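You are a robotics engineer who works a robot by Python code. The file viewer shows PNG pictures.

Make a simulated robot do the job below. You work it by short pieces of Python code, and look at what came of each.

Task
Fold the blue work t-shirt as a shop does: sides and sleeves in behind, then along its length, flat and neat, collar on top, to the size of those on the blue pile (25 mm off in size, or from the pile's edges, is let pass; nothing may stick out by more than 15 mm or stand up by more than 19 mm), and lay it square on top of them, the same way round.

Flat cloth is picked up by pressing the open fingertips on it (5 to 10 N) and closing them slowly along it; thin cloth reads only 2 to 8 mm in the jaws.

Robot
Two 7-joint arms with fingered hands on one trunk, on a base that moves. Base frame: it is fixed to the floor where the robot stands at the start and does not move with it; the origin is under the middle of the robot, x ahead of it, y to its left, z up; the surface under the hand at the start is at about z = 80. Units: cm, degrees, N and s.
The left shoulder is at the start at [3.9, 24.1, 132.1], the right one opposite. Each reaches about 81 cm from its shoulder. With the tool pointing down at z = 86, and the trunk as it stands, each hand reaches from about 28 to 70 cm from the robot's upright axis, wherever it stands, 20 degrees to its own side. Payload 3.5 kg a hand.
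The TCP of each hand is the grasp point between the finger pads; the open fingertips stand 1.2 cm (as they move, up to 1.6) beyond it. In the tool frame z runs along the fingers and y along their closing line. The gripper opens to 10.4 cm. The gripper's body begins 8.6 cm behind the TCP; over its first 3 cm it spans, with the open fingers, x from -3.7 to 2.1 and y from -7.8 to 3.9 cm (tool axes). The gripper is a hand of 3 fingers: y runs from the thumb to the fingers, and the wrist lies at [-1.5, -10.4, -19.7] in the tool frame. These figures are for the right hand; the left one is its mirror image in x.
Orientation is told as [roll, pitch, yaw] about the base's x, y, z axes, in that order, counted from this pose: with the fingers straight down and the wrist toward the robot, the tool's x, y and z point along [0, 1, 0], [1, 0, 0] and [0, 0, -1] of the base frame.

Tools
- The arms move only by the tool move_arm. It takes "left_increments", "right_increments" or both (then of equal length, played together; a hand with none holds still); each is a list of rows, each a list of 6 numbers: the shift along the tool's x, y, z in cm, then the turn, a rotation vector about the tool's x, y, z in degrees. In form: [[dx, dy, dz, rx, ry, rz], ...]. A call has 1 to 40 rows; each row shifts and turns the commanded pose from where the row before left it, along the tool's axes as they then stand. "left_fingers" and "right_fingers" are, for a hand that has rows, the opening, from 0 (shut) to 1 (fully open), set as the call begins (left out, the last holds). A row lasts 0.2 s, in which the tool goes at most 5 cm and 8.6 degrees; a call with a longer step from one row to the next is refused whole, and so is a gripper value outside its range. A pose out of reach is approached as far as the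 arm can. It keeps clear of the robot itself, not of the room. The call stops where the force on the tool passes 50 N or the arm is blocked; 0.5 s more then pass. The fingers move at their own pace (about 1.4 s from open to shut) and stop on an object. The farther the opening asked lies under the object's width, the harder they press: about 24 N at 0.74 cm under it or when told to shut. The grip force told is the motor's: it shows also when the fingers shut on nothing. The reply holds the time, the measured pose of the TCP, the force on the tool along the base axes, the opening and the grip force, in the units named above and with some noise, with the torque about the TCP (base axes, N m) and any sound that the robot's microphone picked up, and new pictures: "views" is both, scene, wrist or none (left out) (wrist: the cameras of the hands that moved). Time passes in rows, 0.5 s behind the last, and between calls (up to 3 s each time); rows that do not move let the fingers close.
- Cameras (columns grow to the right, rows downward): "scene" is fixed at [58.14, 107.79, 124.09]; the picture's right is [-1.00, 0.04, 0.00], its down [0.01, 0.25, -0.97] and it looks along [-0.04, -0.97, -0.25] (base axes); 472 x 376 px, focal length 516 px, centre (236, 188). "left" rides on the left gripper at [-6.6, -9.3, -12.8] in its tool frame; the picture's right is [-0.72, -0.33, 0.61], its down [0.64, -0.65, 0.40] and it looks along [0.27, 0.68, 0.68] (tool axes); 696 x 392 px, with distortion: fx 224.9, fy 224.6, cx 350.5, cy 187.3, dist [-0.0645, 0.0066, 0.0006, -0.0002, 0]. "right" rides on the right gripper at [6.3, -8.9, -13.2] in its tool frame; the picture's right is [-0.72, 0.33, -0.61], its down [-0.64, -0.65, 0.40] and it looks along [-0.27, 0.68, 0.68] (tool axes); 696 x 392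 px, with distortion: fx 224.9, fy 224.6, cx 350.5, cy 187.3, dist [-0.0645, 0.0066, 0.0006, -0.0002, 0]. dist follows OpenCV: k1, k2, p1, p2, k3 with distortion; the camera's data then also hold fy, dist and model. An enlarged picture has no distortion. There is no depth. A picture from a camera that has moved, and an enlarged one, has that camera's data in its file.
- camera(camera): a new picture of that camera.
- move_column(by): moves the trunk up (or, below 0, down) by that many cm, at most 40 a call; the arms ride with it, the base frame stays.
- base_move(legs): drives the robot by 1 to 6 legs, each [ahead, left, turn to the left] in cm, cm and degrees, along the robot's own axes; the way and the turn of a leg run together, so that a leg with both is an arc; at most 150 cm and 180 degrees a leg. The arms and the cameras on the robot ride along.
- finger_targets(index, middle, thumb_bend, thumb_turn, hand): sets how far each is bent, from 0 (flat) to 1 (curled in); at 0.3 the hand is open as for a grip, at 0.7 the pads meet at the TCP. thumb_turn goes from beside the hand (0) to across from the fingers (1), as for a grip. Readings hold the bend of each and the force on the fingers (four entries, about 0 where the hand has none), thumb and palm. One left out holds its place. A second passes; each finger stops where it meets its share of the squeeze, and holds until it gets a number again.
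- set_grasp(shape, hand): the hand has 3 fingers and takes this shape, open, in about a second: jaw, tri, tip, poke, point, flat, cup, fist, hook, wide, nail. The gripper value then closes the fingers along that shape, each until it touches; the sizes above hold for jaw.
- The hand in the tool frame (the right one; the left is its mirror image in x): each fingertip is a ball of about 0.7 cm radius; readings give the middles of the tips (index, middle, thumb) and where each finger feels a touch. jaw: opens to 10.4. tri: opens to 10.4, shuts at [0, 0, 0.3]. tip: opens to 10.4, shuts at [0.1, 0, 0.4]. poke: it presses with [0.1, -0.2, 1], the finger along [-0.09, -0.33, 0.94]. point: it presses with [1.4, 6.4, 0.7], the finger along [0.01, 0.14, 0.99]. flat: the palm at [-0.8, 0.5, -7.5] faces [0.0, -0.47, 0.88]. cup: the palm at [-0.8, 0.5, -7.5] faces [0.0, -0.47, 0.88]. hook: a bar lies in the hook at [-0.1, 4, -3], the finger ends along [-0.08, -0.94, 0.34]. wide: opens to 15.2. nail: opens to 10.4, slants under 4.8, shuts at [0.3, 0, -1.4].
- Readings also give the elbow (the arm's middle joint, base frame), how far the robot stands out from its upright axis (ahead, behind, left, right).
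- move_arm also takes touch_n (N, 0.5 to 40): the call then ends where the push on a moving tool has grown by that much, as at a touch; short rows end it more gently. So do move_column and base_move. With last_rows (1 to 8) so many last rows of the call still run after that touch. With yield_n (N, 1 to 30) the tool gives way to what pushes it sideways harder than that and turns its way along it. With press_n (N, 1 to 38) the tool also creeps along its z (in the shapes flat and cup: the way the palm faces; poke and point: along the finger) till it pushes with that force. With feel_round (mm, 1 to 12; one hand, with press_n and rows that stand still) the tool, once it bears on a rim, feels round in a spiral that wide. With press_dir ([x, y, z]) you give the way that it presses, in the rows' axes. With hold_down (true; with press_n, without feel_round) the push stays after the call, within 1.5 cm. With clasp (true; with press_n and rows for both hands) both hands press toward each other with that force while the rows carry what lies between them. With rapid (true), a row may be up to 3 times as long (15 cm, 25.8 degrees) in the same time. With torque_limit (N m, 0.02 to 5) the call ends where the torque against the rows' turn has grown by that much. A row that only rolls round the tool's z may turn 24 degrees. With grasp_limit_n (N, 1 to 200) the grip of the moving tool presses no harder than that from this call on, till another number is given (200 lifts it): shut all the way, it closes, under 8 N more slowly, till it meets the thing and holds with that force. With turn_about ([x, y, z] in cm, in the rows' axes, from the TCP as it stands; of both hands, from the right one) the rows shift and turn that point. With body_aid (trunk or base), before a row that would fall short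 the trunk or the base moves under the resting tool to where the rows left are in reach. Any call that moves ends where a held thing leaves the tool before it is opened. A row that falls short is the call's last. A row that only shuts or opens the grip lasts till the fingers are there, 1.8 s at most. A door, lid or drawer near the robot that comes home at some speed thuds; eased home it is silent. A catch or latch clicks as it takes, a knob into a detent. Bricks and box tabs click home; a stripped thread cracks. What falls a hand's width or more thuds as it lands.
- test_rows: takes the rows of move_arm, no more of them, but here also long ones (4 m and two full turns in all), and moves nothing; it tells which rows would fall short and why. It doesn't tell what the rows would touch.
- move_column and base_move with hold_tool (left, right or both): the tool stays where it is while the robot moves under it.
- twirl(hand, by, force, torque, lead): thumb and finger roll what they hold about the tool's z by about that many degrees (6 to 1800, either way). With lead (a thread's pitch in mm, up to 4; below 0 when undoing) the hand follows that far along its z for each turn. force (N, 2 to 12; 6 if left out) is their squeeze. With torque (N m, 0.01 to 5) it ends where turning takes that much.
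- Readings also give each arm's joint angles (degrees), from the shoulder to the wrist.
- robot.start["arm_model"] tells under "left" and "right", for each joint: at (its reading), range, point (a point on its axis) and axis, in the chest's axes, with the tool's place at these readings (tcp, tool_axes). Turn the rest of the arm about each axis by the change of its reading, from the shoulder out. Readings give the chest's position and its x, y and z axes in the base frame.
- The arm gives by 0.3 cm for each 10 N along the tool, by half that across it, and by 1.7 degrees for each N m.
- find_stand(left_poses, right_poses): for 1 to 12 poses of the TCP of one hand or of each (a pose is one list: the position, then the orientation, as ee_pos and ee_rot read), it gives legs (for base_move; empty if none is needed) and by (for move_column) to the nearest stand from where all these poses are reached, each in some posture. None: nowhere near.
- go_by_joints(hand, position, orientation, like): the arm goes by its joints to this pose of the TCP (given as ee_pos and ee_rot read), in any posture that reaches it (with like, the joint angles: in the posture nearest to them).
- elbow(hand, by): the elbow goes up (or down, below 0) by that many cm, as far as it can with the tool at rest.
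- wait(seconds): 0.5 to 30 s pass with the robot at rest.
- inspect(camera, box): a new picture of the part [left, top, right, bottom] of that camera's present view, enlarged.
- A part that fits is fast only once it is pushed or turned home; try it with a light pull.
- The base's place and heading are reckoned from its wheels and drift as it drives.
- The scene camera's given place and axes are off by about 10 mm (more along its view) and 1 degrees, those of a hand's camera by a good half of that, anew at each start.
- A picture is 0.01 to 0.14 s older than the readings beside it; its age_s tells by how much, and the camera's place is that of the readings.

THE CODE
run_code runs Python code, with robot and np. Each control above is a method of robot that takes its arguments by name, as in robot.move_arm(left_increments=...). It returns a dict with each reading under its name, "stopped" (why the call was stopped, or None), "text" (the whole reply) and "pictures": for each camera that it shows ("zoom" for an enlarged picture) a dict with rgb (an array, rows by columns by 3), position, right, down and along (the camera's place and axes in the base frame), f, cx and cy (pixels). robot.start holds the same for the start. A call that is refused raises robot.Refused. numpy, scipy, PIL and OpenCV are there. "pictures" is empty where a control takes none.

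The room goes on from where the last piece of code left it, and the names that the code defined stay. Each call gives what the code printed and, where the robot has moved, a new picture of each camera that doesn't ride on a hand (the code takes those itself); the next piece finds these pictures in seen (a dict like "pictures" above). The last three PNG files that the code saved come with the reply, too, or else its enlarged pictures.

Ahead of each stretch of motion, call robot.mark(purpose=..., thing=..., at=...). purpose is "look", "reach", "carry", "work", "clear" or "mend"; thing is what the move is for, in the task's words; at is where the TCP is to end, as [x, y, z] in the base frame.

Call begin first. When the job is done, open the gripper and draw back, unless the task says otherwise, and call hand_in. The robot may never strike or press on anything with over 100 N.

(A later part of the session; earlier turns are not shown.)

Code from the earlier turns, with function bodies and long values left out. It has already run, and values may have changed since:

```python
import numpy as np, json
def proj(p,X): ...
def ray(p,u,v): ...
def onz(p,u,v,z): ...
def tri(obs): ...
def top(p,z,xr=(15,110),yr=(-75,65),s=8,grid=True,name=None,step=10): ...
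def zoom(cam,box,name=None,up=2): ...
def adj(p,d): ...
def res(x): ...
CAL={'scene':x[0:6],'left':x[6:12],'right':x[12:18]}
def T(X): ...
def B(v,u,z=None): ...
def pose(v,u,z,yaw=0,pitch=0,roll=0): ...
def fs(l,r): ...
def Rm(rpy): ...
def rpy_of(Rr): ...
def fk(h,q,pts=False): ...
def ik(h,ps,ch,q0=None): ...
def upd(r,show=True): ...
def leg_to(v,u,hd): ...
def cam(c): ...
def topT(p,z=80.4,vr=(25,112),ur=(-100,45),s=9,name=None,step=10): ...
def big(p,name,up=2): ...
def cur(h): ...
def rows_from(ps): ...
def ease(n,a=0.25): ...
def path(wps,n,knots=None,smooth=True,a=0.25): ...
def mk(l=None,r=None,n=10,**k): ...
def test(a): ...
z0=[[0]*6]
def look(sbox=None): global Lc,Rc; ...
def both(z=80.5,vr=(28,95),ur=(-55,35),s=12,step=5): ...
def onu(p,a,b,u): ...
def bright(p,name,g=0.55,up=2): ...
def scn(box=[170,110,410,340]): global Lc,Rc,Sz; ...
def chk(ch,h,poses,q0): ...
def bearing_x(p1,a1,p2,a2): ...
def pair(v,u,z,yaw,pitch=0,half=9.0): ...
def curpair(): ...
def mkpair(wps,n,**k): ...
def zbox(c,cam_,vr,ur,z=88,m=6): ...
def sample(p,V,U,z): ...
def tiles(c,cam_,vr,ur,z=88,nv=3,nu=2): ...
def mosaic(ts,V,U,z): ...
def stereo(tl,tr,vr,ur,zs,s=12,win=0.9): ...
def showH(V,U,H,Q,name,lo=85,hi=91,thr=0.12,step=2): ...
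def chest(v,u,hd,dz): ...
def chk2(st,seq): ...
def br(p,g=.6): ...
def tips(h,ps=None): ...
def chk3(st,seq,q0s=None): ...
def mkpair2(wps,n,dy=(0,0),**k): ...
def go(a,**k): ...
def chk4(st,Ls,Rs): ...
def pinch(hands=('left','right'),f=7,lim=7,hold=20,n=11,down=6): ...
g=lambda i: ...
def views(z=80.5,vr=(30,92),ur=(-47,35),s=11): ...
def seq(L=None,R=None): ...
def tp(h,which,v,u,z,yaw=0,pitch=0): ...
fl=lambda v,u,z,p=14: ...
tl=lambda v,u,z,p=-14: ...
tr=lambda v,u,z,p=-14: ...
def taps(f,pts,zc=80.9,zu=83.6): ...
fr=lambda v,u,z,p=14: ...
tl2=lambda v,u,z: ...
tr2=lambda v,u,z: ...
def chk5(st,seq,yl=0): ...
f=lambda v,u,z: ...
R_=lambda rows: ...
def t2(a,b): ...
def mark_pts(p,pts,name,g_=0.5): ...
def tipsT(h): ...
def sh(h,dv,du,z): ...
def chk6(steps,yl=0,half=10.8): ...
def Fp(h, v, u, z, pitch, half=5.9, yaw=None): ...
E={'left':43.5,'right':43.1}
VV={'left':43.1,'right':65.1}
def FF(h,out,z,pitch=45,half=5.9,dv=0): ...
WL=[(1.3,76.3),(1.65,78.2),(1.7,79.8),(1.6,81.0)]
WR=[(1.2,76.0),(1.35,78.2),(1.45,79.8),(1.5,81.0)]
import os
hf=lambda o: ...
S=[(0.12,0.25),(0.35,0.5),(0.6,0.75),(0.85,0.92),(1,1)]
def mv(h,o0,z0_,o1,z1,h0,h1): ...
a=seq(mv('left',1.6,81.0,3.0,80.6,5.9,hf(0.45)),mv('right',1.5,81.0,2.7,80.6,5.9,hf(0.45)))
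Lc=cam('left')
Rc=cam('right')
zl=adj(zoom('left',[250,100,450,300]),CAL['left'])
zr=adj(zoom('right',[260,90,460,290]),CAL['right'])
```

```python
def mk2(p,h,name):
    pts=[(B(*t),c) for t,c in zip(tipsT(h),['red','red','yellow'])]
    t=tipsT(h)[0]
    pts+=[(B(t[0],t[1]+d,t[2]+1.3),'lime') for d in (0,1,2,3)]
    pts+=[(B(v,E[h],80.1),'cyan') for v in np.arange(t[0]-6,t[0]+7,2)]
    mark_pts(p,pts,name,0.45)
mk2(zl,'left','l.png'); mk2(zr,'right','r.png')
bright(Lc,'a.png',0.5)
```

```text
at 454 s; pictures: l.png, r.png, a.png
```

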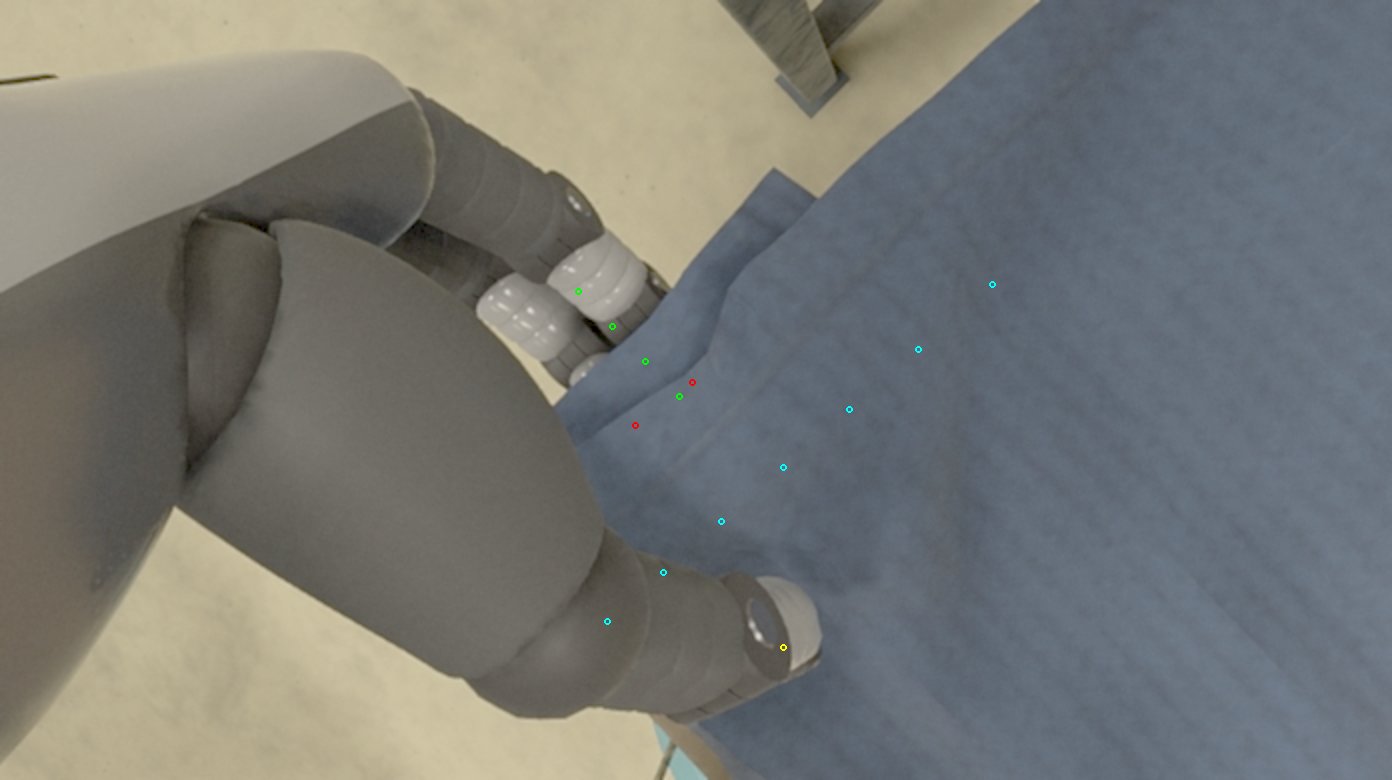

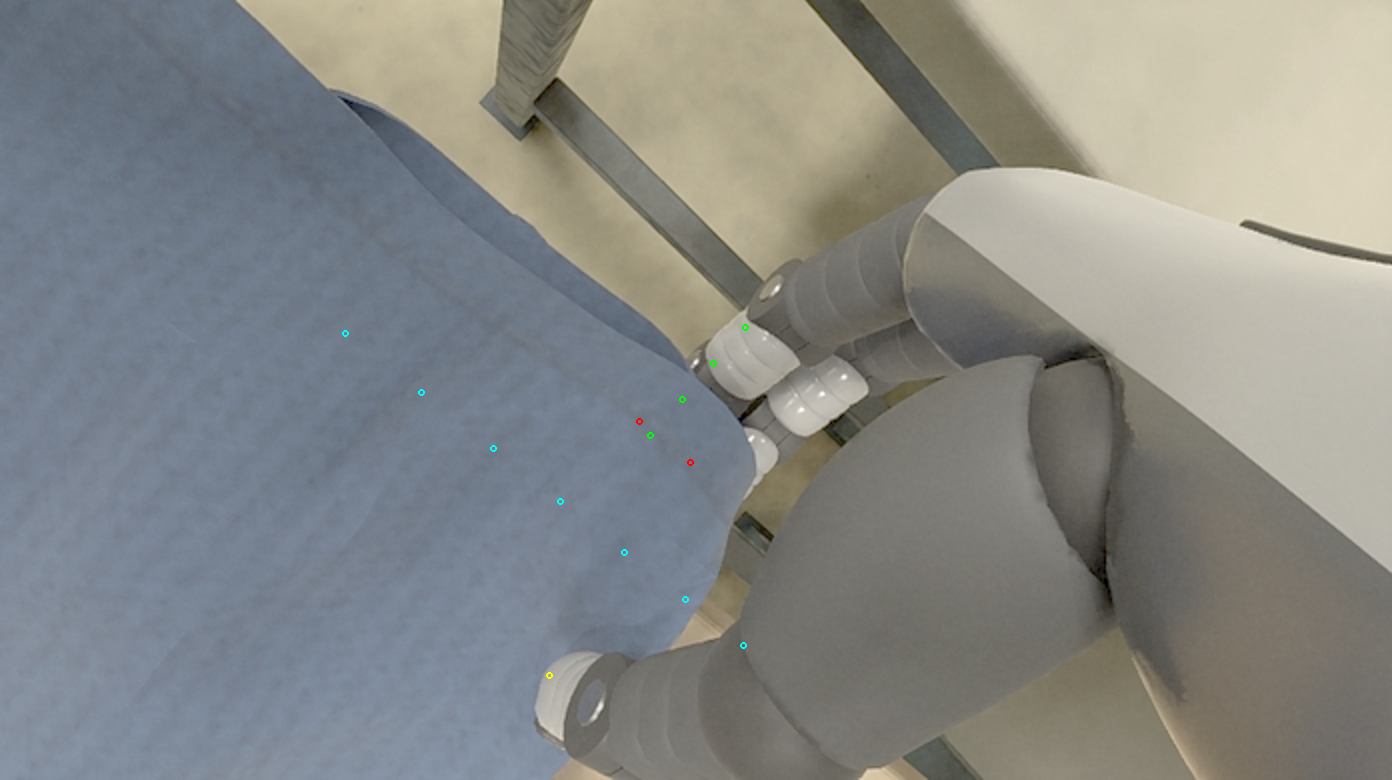

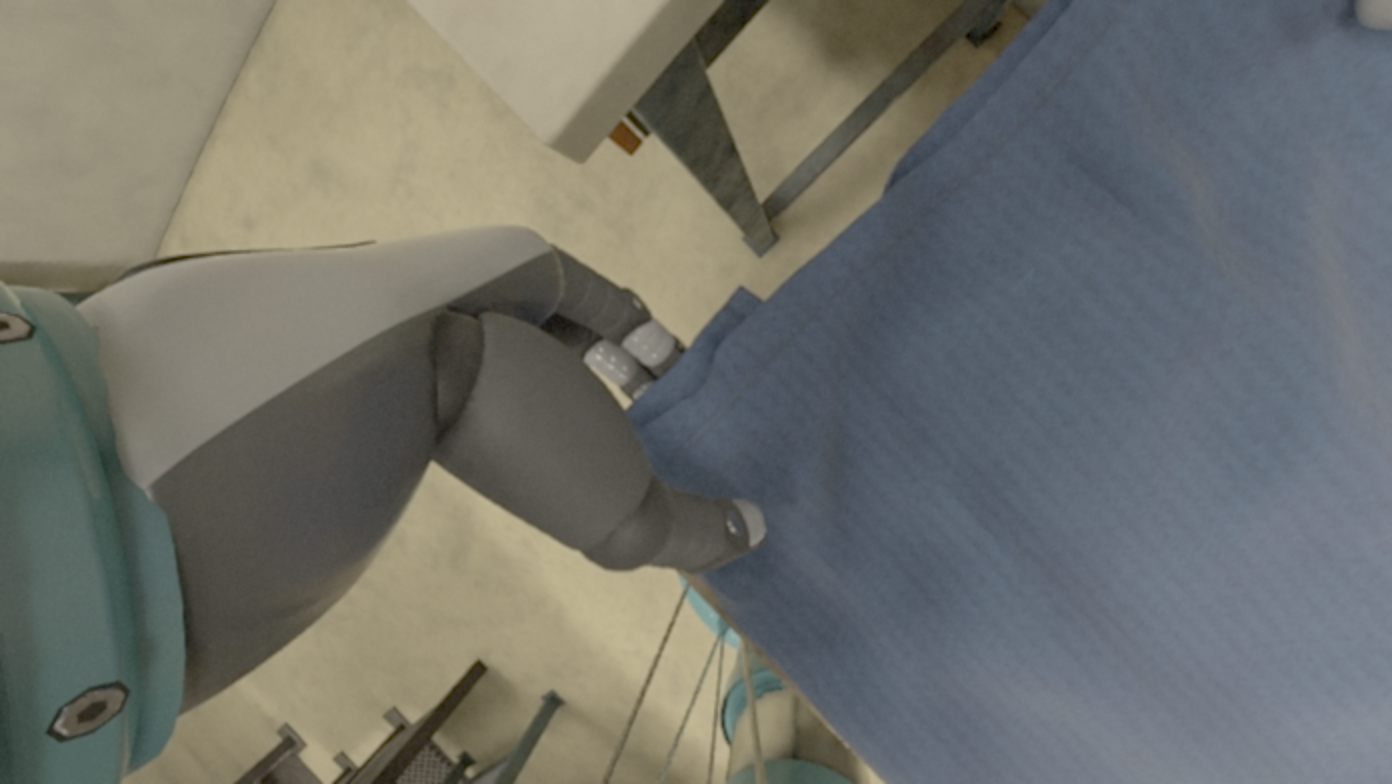

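```python
h45=hf(0.45)+0.05
a=seq([FF('left',o,z,half=h45) for o,z in [(3.0,80.1),(2.9,79.65),(2.4,79.5),(1.8,79.5),(1.35,79.5),(1.25,79.5)]],
      [FF('right',o,z,half=h45) for o,z in [(2.8,80.1),(2.8,79.65),(2.3,79.5),(1.7,79.5),(1.3,79.5),(1.2,79.5)]])
r=go(a)
Lc=cam('left');Rc=cam('right')
zl=adj(zoom('left',[250,100,450,300]),CAL['left']); zr=adj(zoom('right',[260,90,460,290]),CAL['right'])
mk2(zl,'left','l.png'); mk2(zr,'right','r.png')
print(tips('left'),tips('right'))
```

```text
t 455.6 stopped None base [14.25, 15.05, 79.4] [17.4 11.3] chest z 128.29
left [43.24 42.88 81.9 ] rpy [-0.1 44.7 87.2] F [0.4, -0.4, 1.4] w 4.66 gf 0.0 ff [0.0, 0.0, 0.0, 0.1, 0.0, 0.0] q [60.0, -12.6, -84.8, 43.3, 65.2, -76.1, 78.1]
right [64.24 42.4  81.91] rpy [ 0.3 45.  89.2] F [-4.1, 2.1, -1.1] w 4.74 gf 0.1 ff [0.0, 0.0, 0.0, 0.1, 0.0, 0.0] q [52.2, 23.1, -49.1, 48.8, 47.6, -87.0, -7.3]
[[43.9 44.7 79.4]
 [42.2 44.8 79.5]
 [43.1 40.5 83.8]] [[63.7 44.3 79.4]
 [65.3 44.2 79.4]
 [64.2 39.9 83.9]]
at 456 s; pictures: scene, l.png, r.png
```

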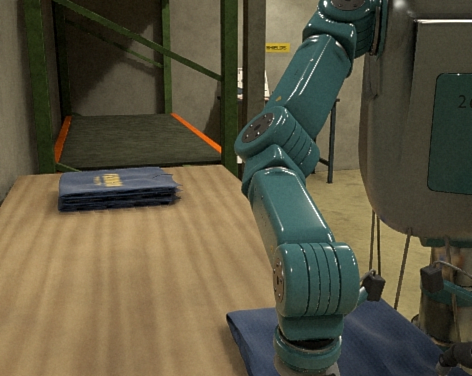

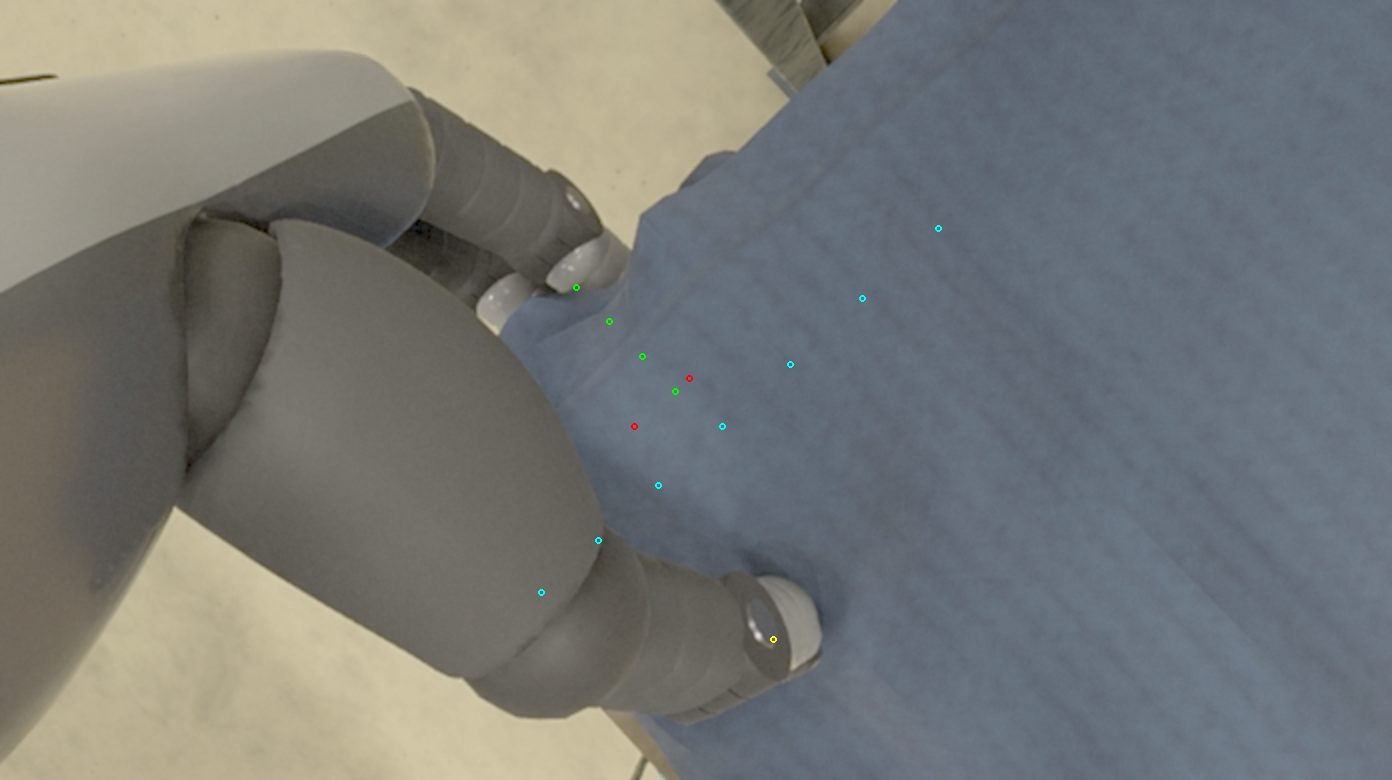

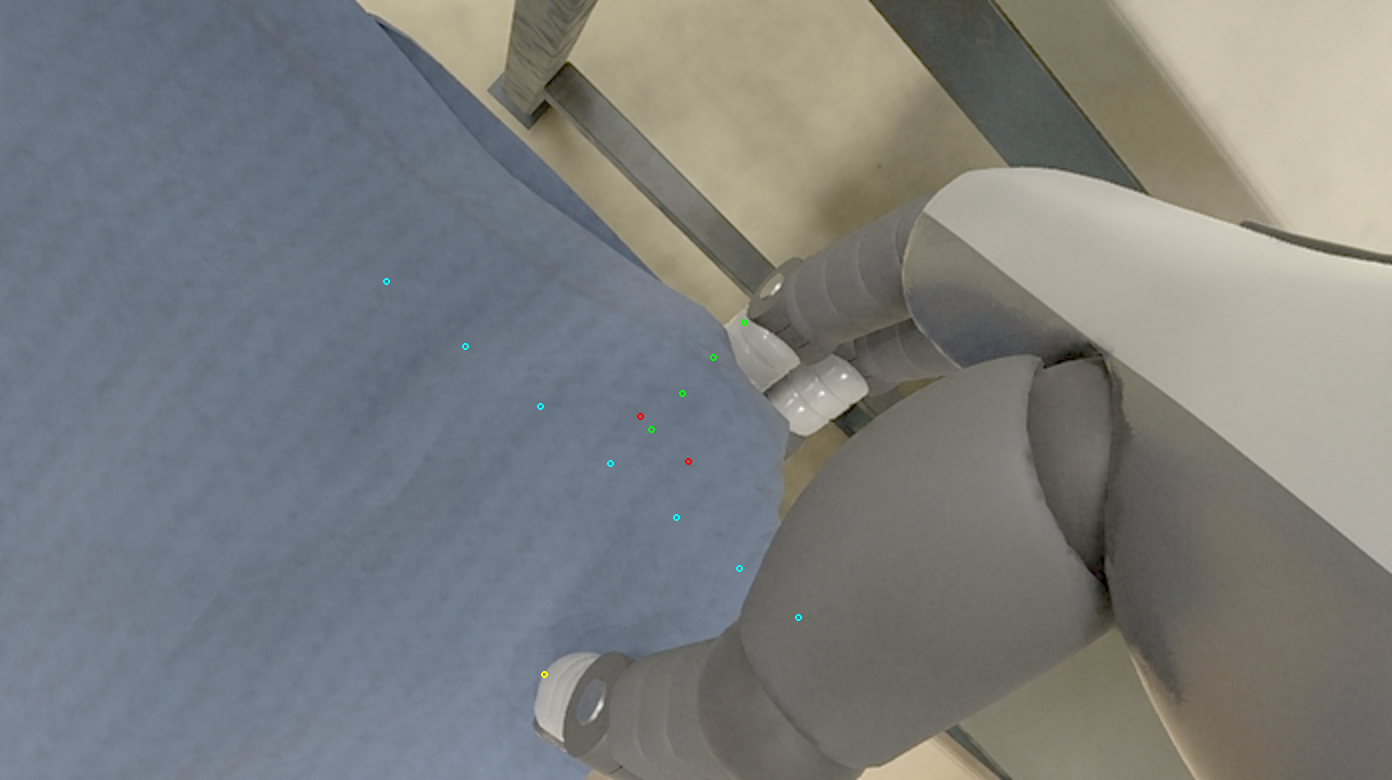

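```python
def both(ws,half): return seq([FF('left',o,z,half=half if np.isscalar(half) else half[i]) for i,(o,z) in enumerate(ws)],[FF('right',o,z,half=half if np.isscalar(half) else half[i]) for i,(o,z) in enumerate(ws)])
r=go(both([(1.3,80.0),(1.4,80.4)],h45))
r=go(both([(1.35,80.6),(1.3,80.7)],[2.3,hf(0.18)]),left_fingers=0.18,right_fingers=0.18)
print(tips('left'),tips('right'))
r=go(both([(1.3,80.45),(1.25,80.3)]+[(1.25,80.3)]*3,[1.45,1.2,1.15,1.15,1.15]),left_fingers=0,right_fingers=0,grasp_limit_n=7)
r=upd(robot.move_arm(**R_(z0*2),grasp_limit_n=18))
print(tips('left'),tips('right'))
Lc=cam('left');Rc=cam('right')
zl=adj(zoom('left',[250,100,450,300]),CAL['left']); zr=adj(zoom('right',[260,90,460,290]),CAL['right'])
bright(zl,'l.png',0.45); bright(zr,'r.png',0.45)
```

```text
t 456.3 stopped None base [14.25, 15.05, 79.4] [17.4 11.3] chest z 128.29
left [43.22 42.93 82.81] rpy [ 0.1 45.2 86.8] F [0.6, -0.7, 1.3] w 4.66 gf 0.1 ff [0.0, 0.0, 0.0, 0.1, 0.0, 0.1] q [60.7, -12.1, -84.2, 44.6, 65.7, -77.5, 78.0]
right [64.17 42.6  82.85] rpy [-0.3 45.1 88.7] F [-4.1, 1.6, -0.8] w 4.74 gf 0.0 ff [0.1, 0.0, 0.1, 0.0, 0.1, 0.0] q [52.5, 23.6, -49.1, 50.8, 47.3, -88.7, -6.2]
t 457.3 stopped None base [14.25, 15.05, 79.4] [17.4 11.3] chest z 128.29
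left [43.32 43.84 82.19] rpy [ 0.1 45.2 86.8] F [0.8, -0.9, 1.5] w 2.29 gf 13.6 ff [0.0, 0.0, 0.1, 0.0, 0.0, 0.0] q [60.7, -13.9, -83.6, 39.1, 66.1, -76.2, 74.4]
right [64.22 43.43 82.15] rpy [-0.3 45.1 88.7] F [-3.8, 1.4, -0.6] w 2.41 gf 13.9 ff [0.1, 0.2, 0.1, 0.0, 0.1, 0.0] q [54.3, 20.8, -49.5, 44.5, 46.8, -86.4, -8.4]
[[43.9 44.6 81.1]
 [42.3 44.8 80.9]
 [43.4 43.1 82.8]] [[63.6 44.2 81. ]
 [65.3 44.5 80.7]
 [64.  42.6 82.8]]
t 459.3 stopped None base [14.25, 15.05, 79.4] [17.4 11.3] chest z 128.29
left [43.35 44.23 81.39] rpy [-0.1 44.8 87.1] F [0.5, -0.8, 3.5] w 1.26 gf 7.3 ff [0.0, 0.1, 0.0, 0.1, 0.1, 0.0] q [60.3, -15.0, -83.6, 35.8, 65.7, -74.6, 73.0]
right [64.22 43.91 81.4 ] rpy [ 0.3 45.  89.2] F [-3.3, 1.6, 0.5] w 1.11 gf 7.1 ff [0.0, 0.0, 0.1, 0.1, 0.1, 0.1] q [55.5, 18.6, -49.5, 38.9, 46.8, -84.0, -10.7]
t 460.3 stopped None base [14.25, 15.05, 79.4] [17.4 11.3] chest z 128.3
left [43.36 44.19 81.44] rpy [-0.2 44.9 87.1] F [0.4, -1.3, 4.7] w 1.07 gf 18.0 ff [0.0, 0.0, 0.0, 0.0, 0.0, 0.1] q [60.3, -15.0, -83.5, 35.8, 65.8, -74.7, 73.0]
right [64.23 43.87 81.42] rpy [ 0.3 45.  89.1] F [-3.8, 1.4, 0.9] w 0.96 gf 18.5 ff [0.0, 0.0, 0.0, 0.0, 0.0, 0.0] q [55.5, 18.6, -49.5, 38.9, 46.8, -84.1, -10.7]
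[[44.  44.8 80.5]
 [42.2 44.7 80.6]
 [43.5 43.4 81.9]] [[63.7 44.4 80.5]
 [65.3 44.3 80.5]
 [64.1 43.1 81.9]]
at 460 s; pictures: scene, l.png, r.png
```

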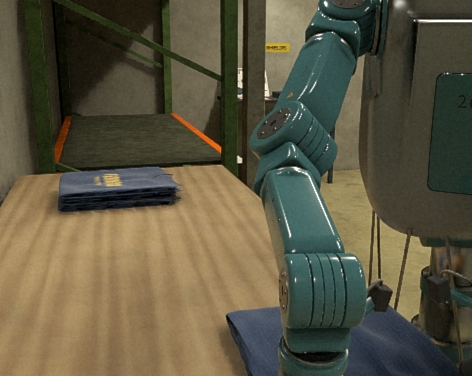

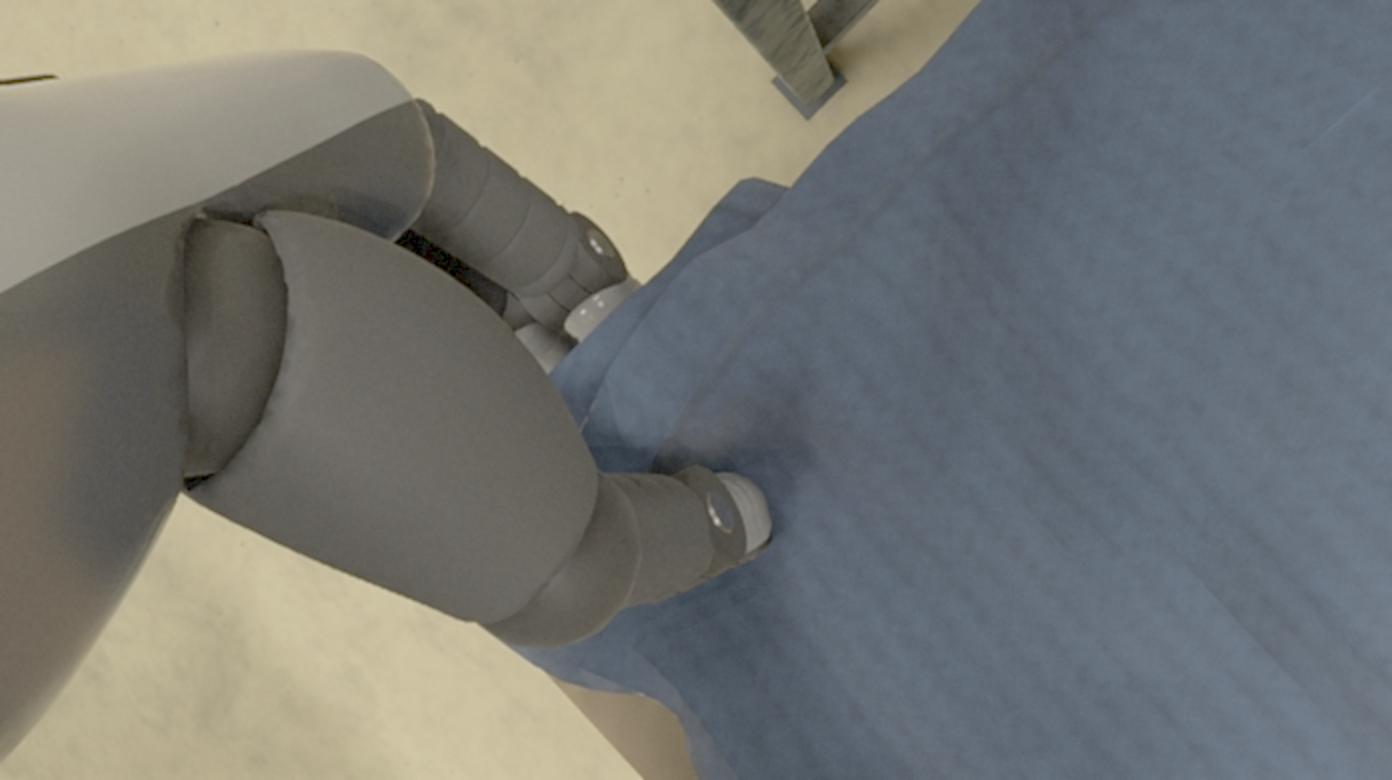

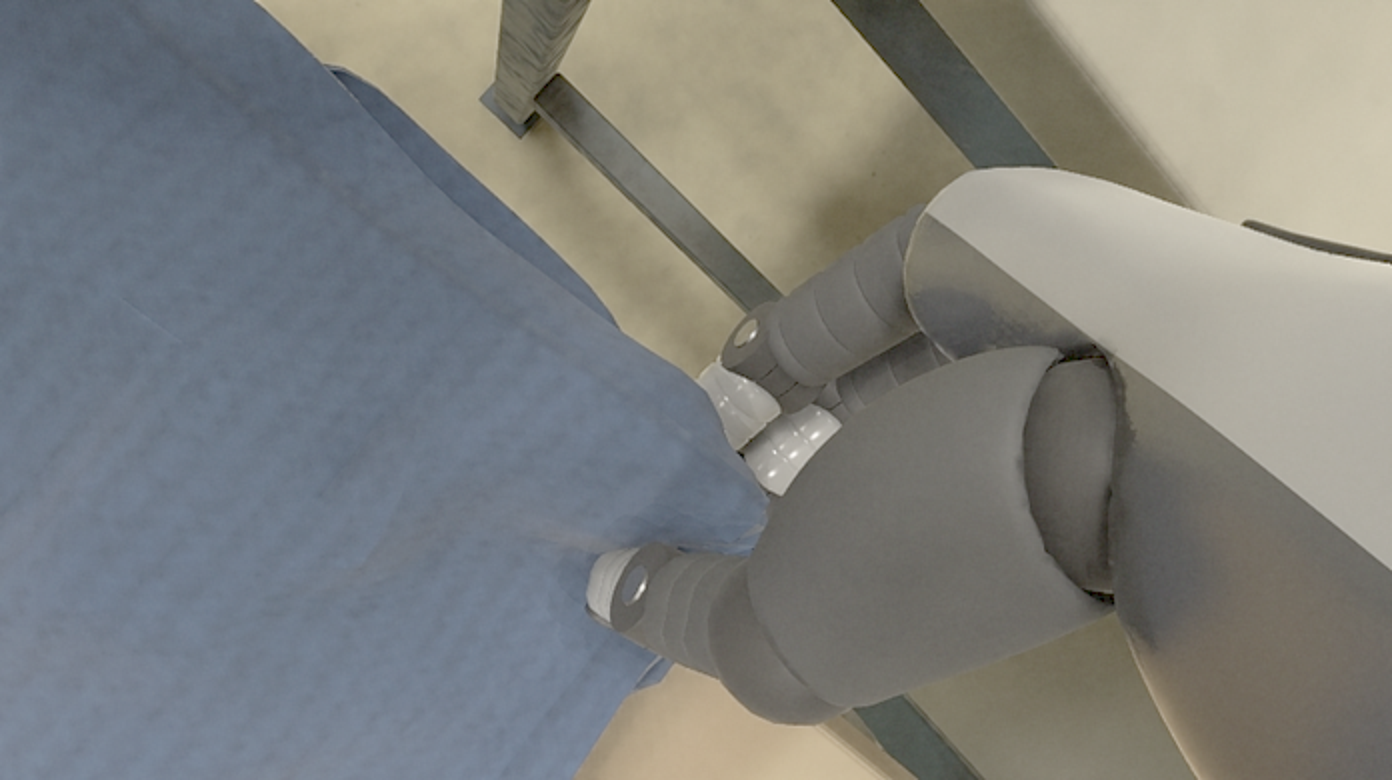

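```python
print(curpair())
def mkpairH(wps,n,half,dy=(0,0),**k):
    W=path([curpair()[:5]+[curpair()[5]]]+[list(w)+[half] for w in wps],n,**k) if len(curpair())>5 else None
    return W
```

```text
[np.float64(53.79274741879378), np.float64(44.03264215485886), np.float64(81.43), np.float64(89.13042260562011), 44.95, np.float64(10.43598821386839)]
at 460 s; pictures: none, as the robot has not moved
```

```python
robot.mark(purpose='carry',thing='the folded blue t-shirt to the blue pile',at=B(64.2,39,94).tolist())
a=mkpair2([(53.8,43.6,84.5,89.1,38,10.45),(53.8,39,94,89.1,5,10.5)],12,dy=(-1.5,0))
r=go(a)
Lc=cam('left');Rc=cam('right'); bright(Lc,'l.png',0.55); bright(Rc,'r.png',0.55)
Sz=adj(zoom('scene',[220,190,472,376]),CAL['scene']); bright(Sz,'s.png',0.55,2)
```

```text
t 463.4 stopped None base [14.25, 15.05, 79.4] [17.4 11.3] chest z 128.22
left [43.29 39.21 93.88] rpy [ 0.1  5.1 87.6] F [0.4, 0.3, -0.7] w 0.89 gf 18.4 ff [0.0, 0.0, 0.0, 0.0, 0.0, 0.0] q [70.5, -14.2, -96.5, 87.2, 40.1, -106.3, 121.1]
right [64.34 38.84 93.98] rpy [ 0.   4.8 89. ] F [-0.6, 0.4, -0.4] w 0.63 gf 18.4 ff [0.2, 0.0, 0.1, 0.0, 0.0, 0.0] q [21.7, 60.7, -27.5, 113.8, 55.0, -63.0, 12.3]
at 464 s; pictures: scene, l.png, r.png, s.png
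```

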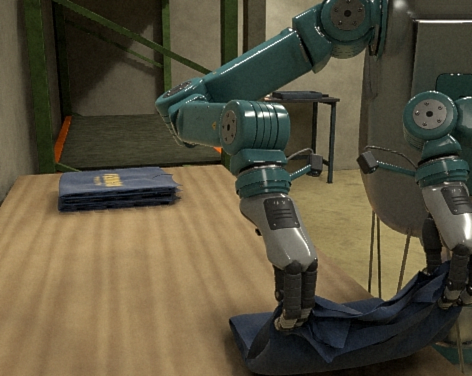

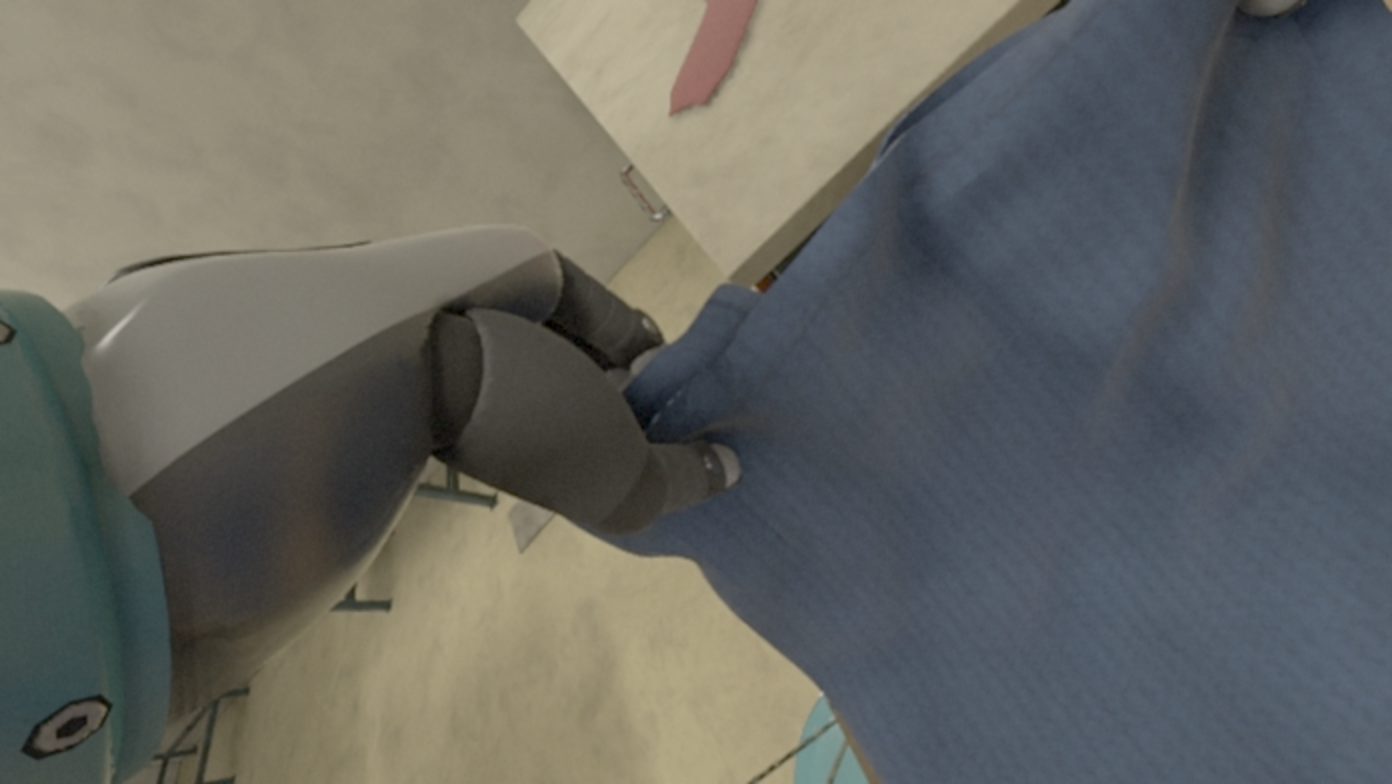

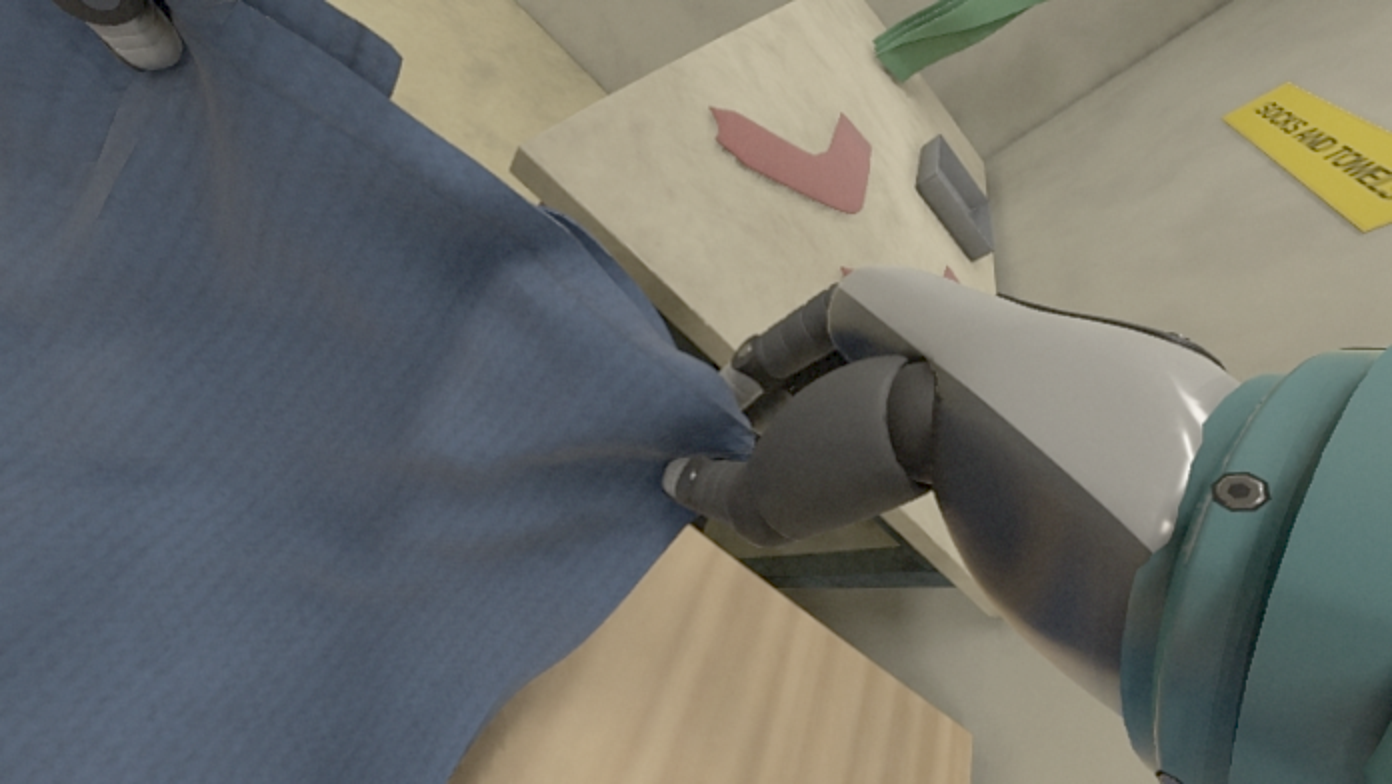

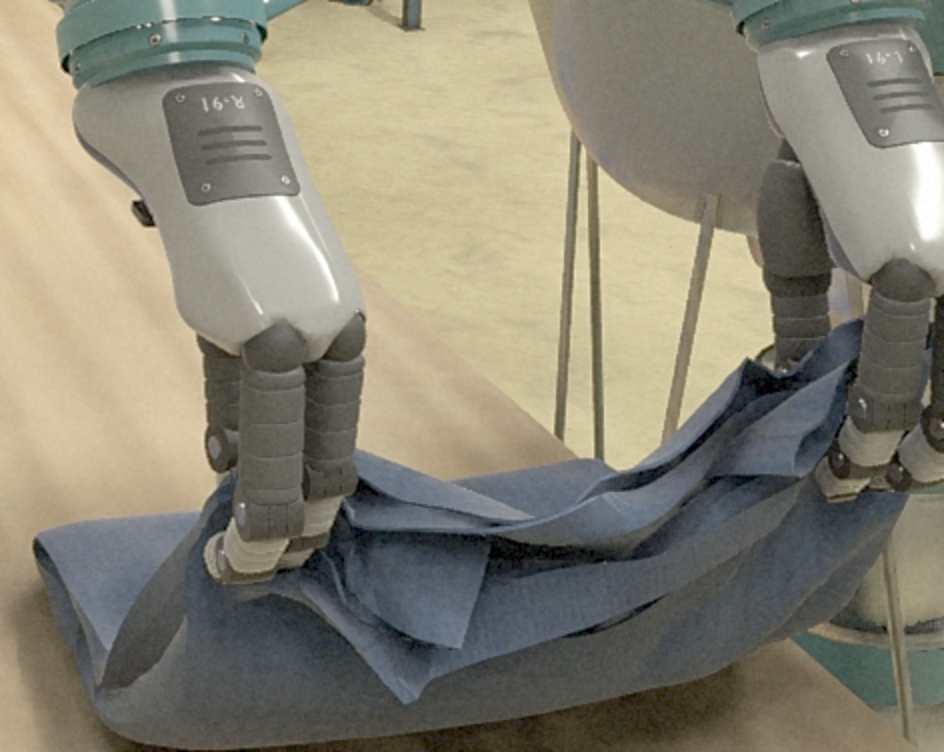

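```python
z1=adj(zoom('scene',[255,285,350,372]),CAL['scene']); bright(z1,'a.png',0.42,2)
z2=adj(zoom('scene',[395,255,472,345]),CAL['scene']); bright(z2,'b.png',0.42,2)
zr=adj(zoom('right',[290,150,430,300]),CAL['right']); bright(zr,'r.png',0.42)
```

```text
at 464 s; pictures: a.png, b.png, r.png
```

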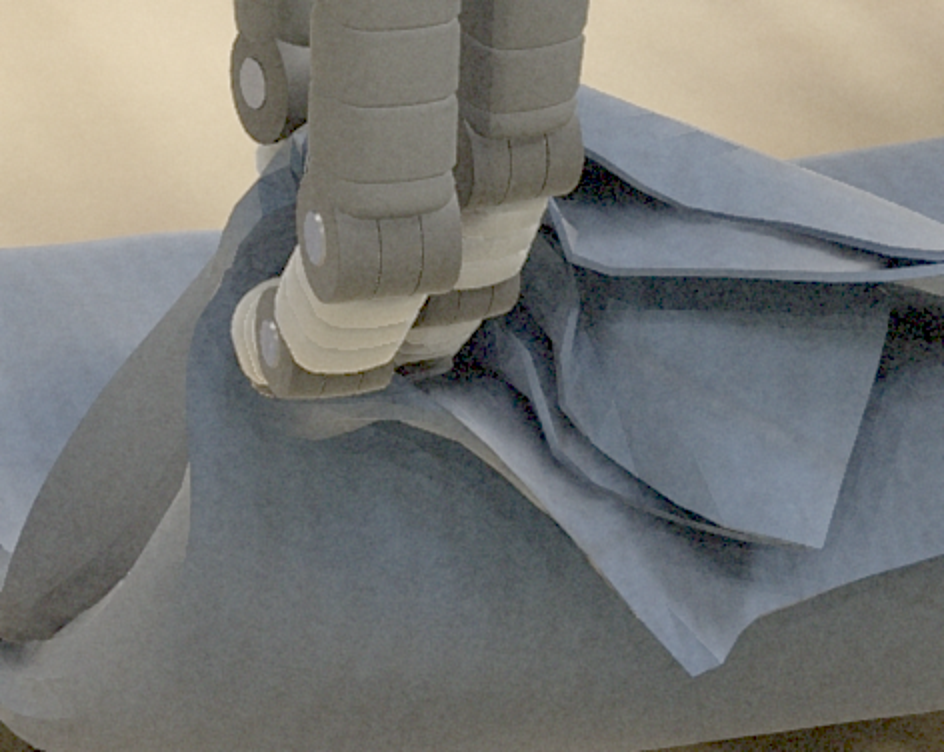

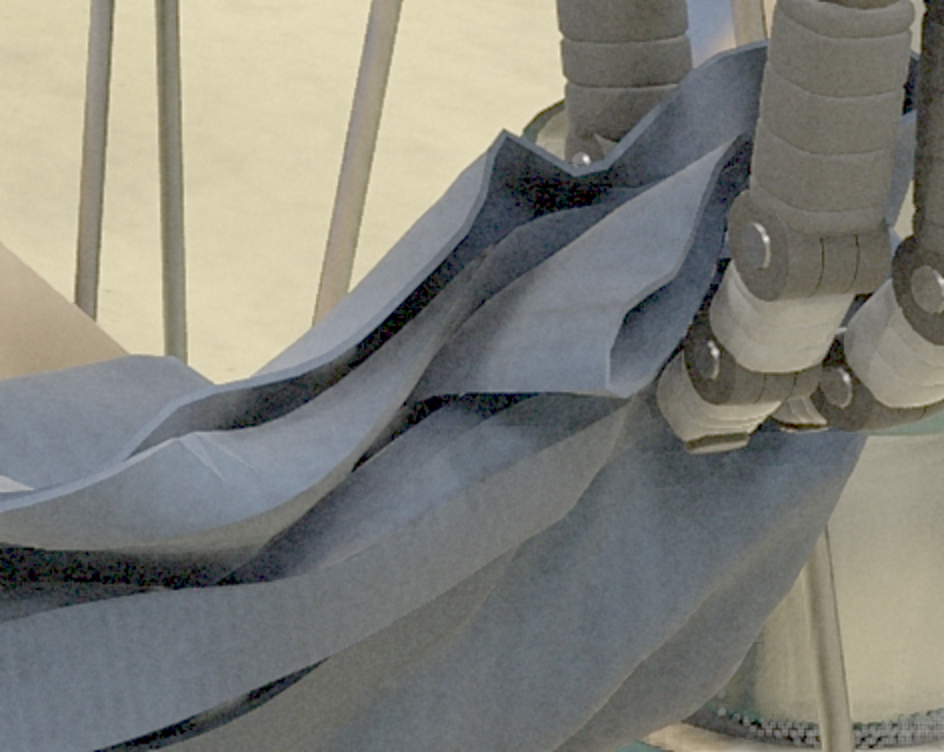

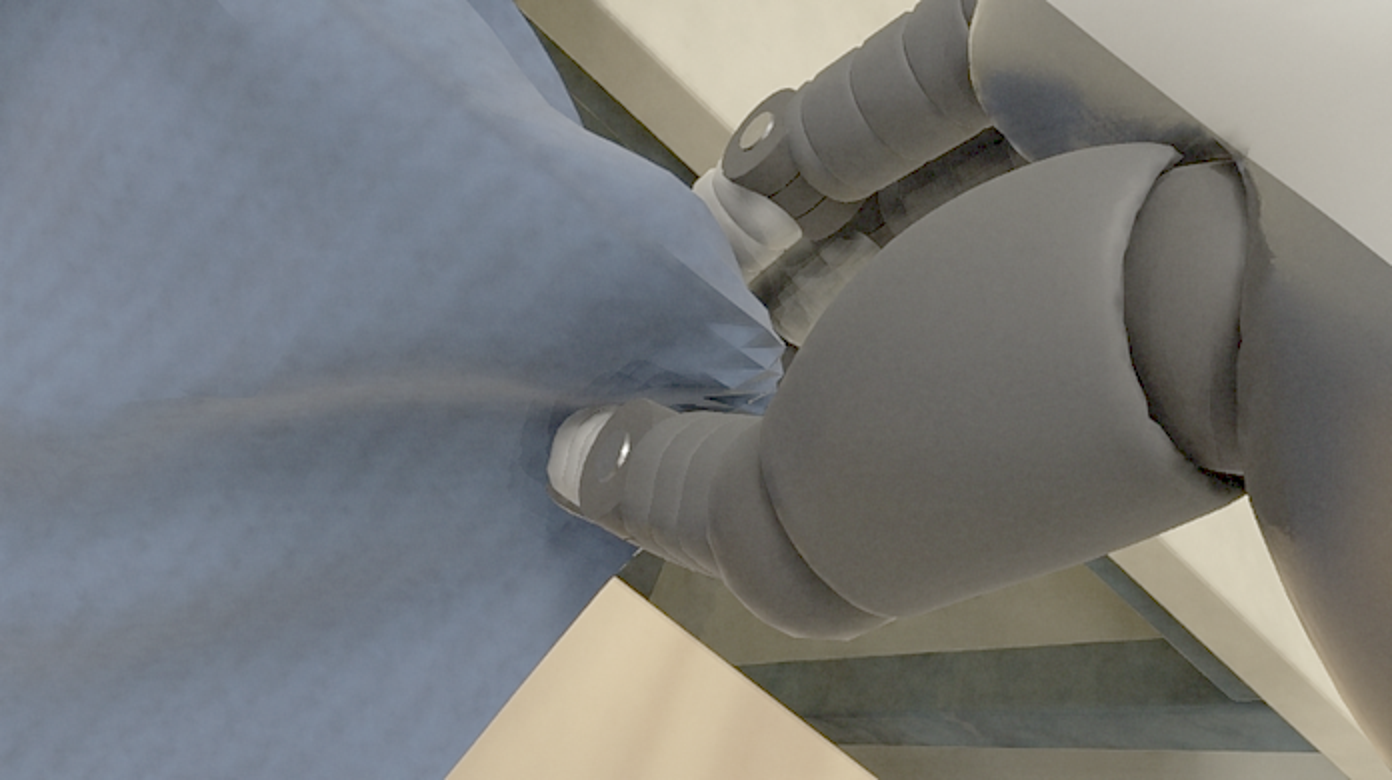

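```python
for dz in [0,4,8]:
    s=(17.4,11.3,66,dz); z=94+dz+4
    print(dz)
    chk6([(s,(53.8,39,z,89,5)),(s,(52,41,z+6,85,-12)),(s,(50,44,112,80,-30)),(s,(47,49,118,72,-42)),(s,(44,53,123,66,-50))],-1.5,10.5)
    s=(17,-67.5,0,dz)
    chk6([(s,(67,-67.5,123,0,-50)),(s,(85,-67,122,1.5,-55)),(s,(95.5,-67,119,1.5,-58)),(s,(85,-67,108,1.5,-50)),(s,(72,-67.5,95,1.5,-48)),(s,(63,-68,89.5,1.5,-48))],0,10.5)
```

```text
0
    left [(0.0, -14, 84, -104), (0.0, -13, 96, -113), (0.0, -14, 109, -113), (0.0, -2, 122, -108), (0.0, 9, 129, -100)]
    right [(0.0, 59, 111, -63), (0.0, 62, 125, -53), (0.0, 53, 137, -53), (0.1, 38, 142, -66), (0.0, 24, 142, -76)]
    left [(0.0, 34, 135, -99), (0.0, 26, 93, -69), (0.0, 10, 52, -48), (0.0, 20, 81, -67), (0.0, 20, 91, -86), (0.0, 18, 92, -98)]
    right [(0.0, 15, 135, -82), (0.0, 10, 92, -49), (0.0, 0, 49, -24), (0.0, 10, 79, -38), (0.0, 16, 90, -41), (0.0, 21, 93, -47)]
4
    left [(0.0, -14, 84, -103), (0.0, -13, 96, -113), (0.0, -14, 105, -113), (0.0, -3, 118, -109), (0.0, 7, 126, -102)]
    right [(0.0, 58, 110, -63), (0.0, 61, 124, -53), (0.0, 48, 133, -48), (0.0, 31, 139, -58), (0.0, 17, 139, -64)]
    left [(0.0, 31, 132, -99), (0.0, 22, 89, -70), (0.0, 5, 43, -46), (0.0, 15, 73, -66), (0.0, 15, 80, -84), (0.0, 12, 81, -96)]
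    right [(0.0, 15, 132, -73), (0.0, 9, 88, -43), (0.0, 0, 39, -24), (0.0, 12, 71, -38), (0.0, 18, 80, -46), (0.0, 21, 81, -54)]
8
    left [(0.0, -14, 83, -103), (0.0, -13, 95, -113), (0.0, -12, 101, -113), (0.0, -2, 114, -110), (0.0, 7, 122, -104)]
    right [(0.0, 58, 108, -64), (0.0, 61, 123, -53), (0.0, 44, 127, -42), (0.0, 26, 134, -49), (0.0, 11, 135, -52)]
    left [(0.0, 27, 128, -99), (0.0, 18, 84, -70), (0.0, -1, 28, -42), (0.0, 10, 63, -64), (0.0, 9, 67, -81), (0.0, 6, 66, -92)]
    right [(0.0, 14, 128, -64), (0.0, 7, 82, -36), (0.0, -4, 17, -27), (0.0, 14, 61, -42), (0.0, 18, 67, -54), (0.0, 19, 67, -63)]
at 464 s; pictures: none, as the robot has not moved
```

```python
r=upd(robot.move_column(by=7))
a=mkpair2([(52,41.5,106,84,-14,10.5),(49.5,45,113,78,-32,10.5),(46.5,50,119,71,-43,10.5),(44,54,123,66,-50,10.5)],18,dy=(0,0))
r=go(a)
Lc=cam('left');Rc=cam('right'); bright(Lc,'l.png',0.55); bright(Rc,'r.png',0.55)
```

```text
t 465.0 stopped None base [14.25, 15.06, 79.4] [17.4 11.3] chest z 135.2
left [ 43.26  39.25 100.79] rpy [ 0.   4.8 87.6] F [0.6, -0.1, -0.2] w 0.89 gf 18.0 ff [0.0, 0.0, 0.0, 0.1, 0.0, 0.0] q [42.8, -16.4, -73.0, 85.3, 1.9, -114.8, 92.4]
right [ 64.32  38.85 100.84] rpy [ 0.1  4.9 89.1] F [-0.5, 0.3, -0.7] w 0.63 gf 17.9 ff [0.0, 0.0, 0.0, 0.1, 0.0, 0.0] q [22.4, 58.7, -28.7, 110.9, 55.2, -63.8, 10.7]
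t 469.7 stopped None base [14.25, 15.05, 79.4] [17.4 11.3] chest z 135.14
left [ 34.53  58.28 123.05] rpy [  0.2 -50.   65.6] F [-0.9, 0.7, -1.9] w 0.85 gf 18.2 ff [0.0, 0.1, 0.0, 0.1, 0.0, 0.0] q [109.4, 13.5, -121.4, 126.2, 10.6, -104.1, 123.5]
right [ 53.55  49.65 123.01] rpy [  0.3 -50.1  65.8] F [4.6, -2.4, -0.3] w 0.63 gf 18.2 ff [0.1, 0.0, 0.0, 0.1, 0.0, 0.0] q [19.6, 23.0, -26.8, 139.2, -18.8, -69.6, 37.4]
at 470 s; pictures: scene, l.png, r.png
```

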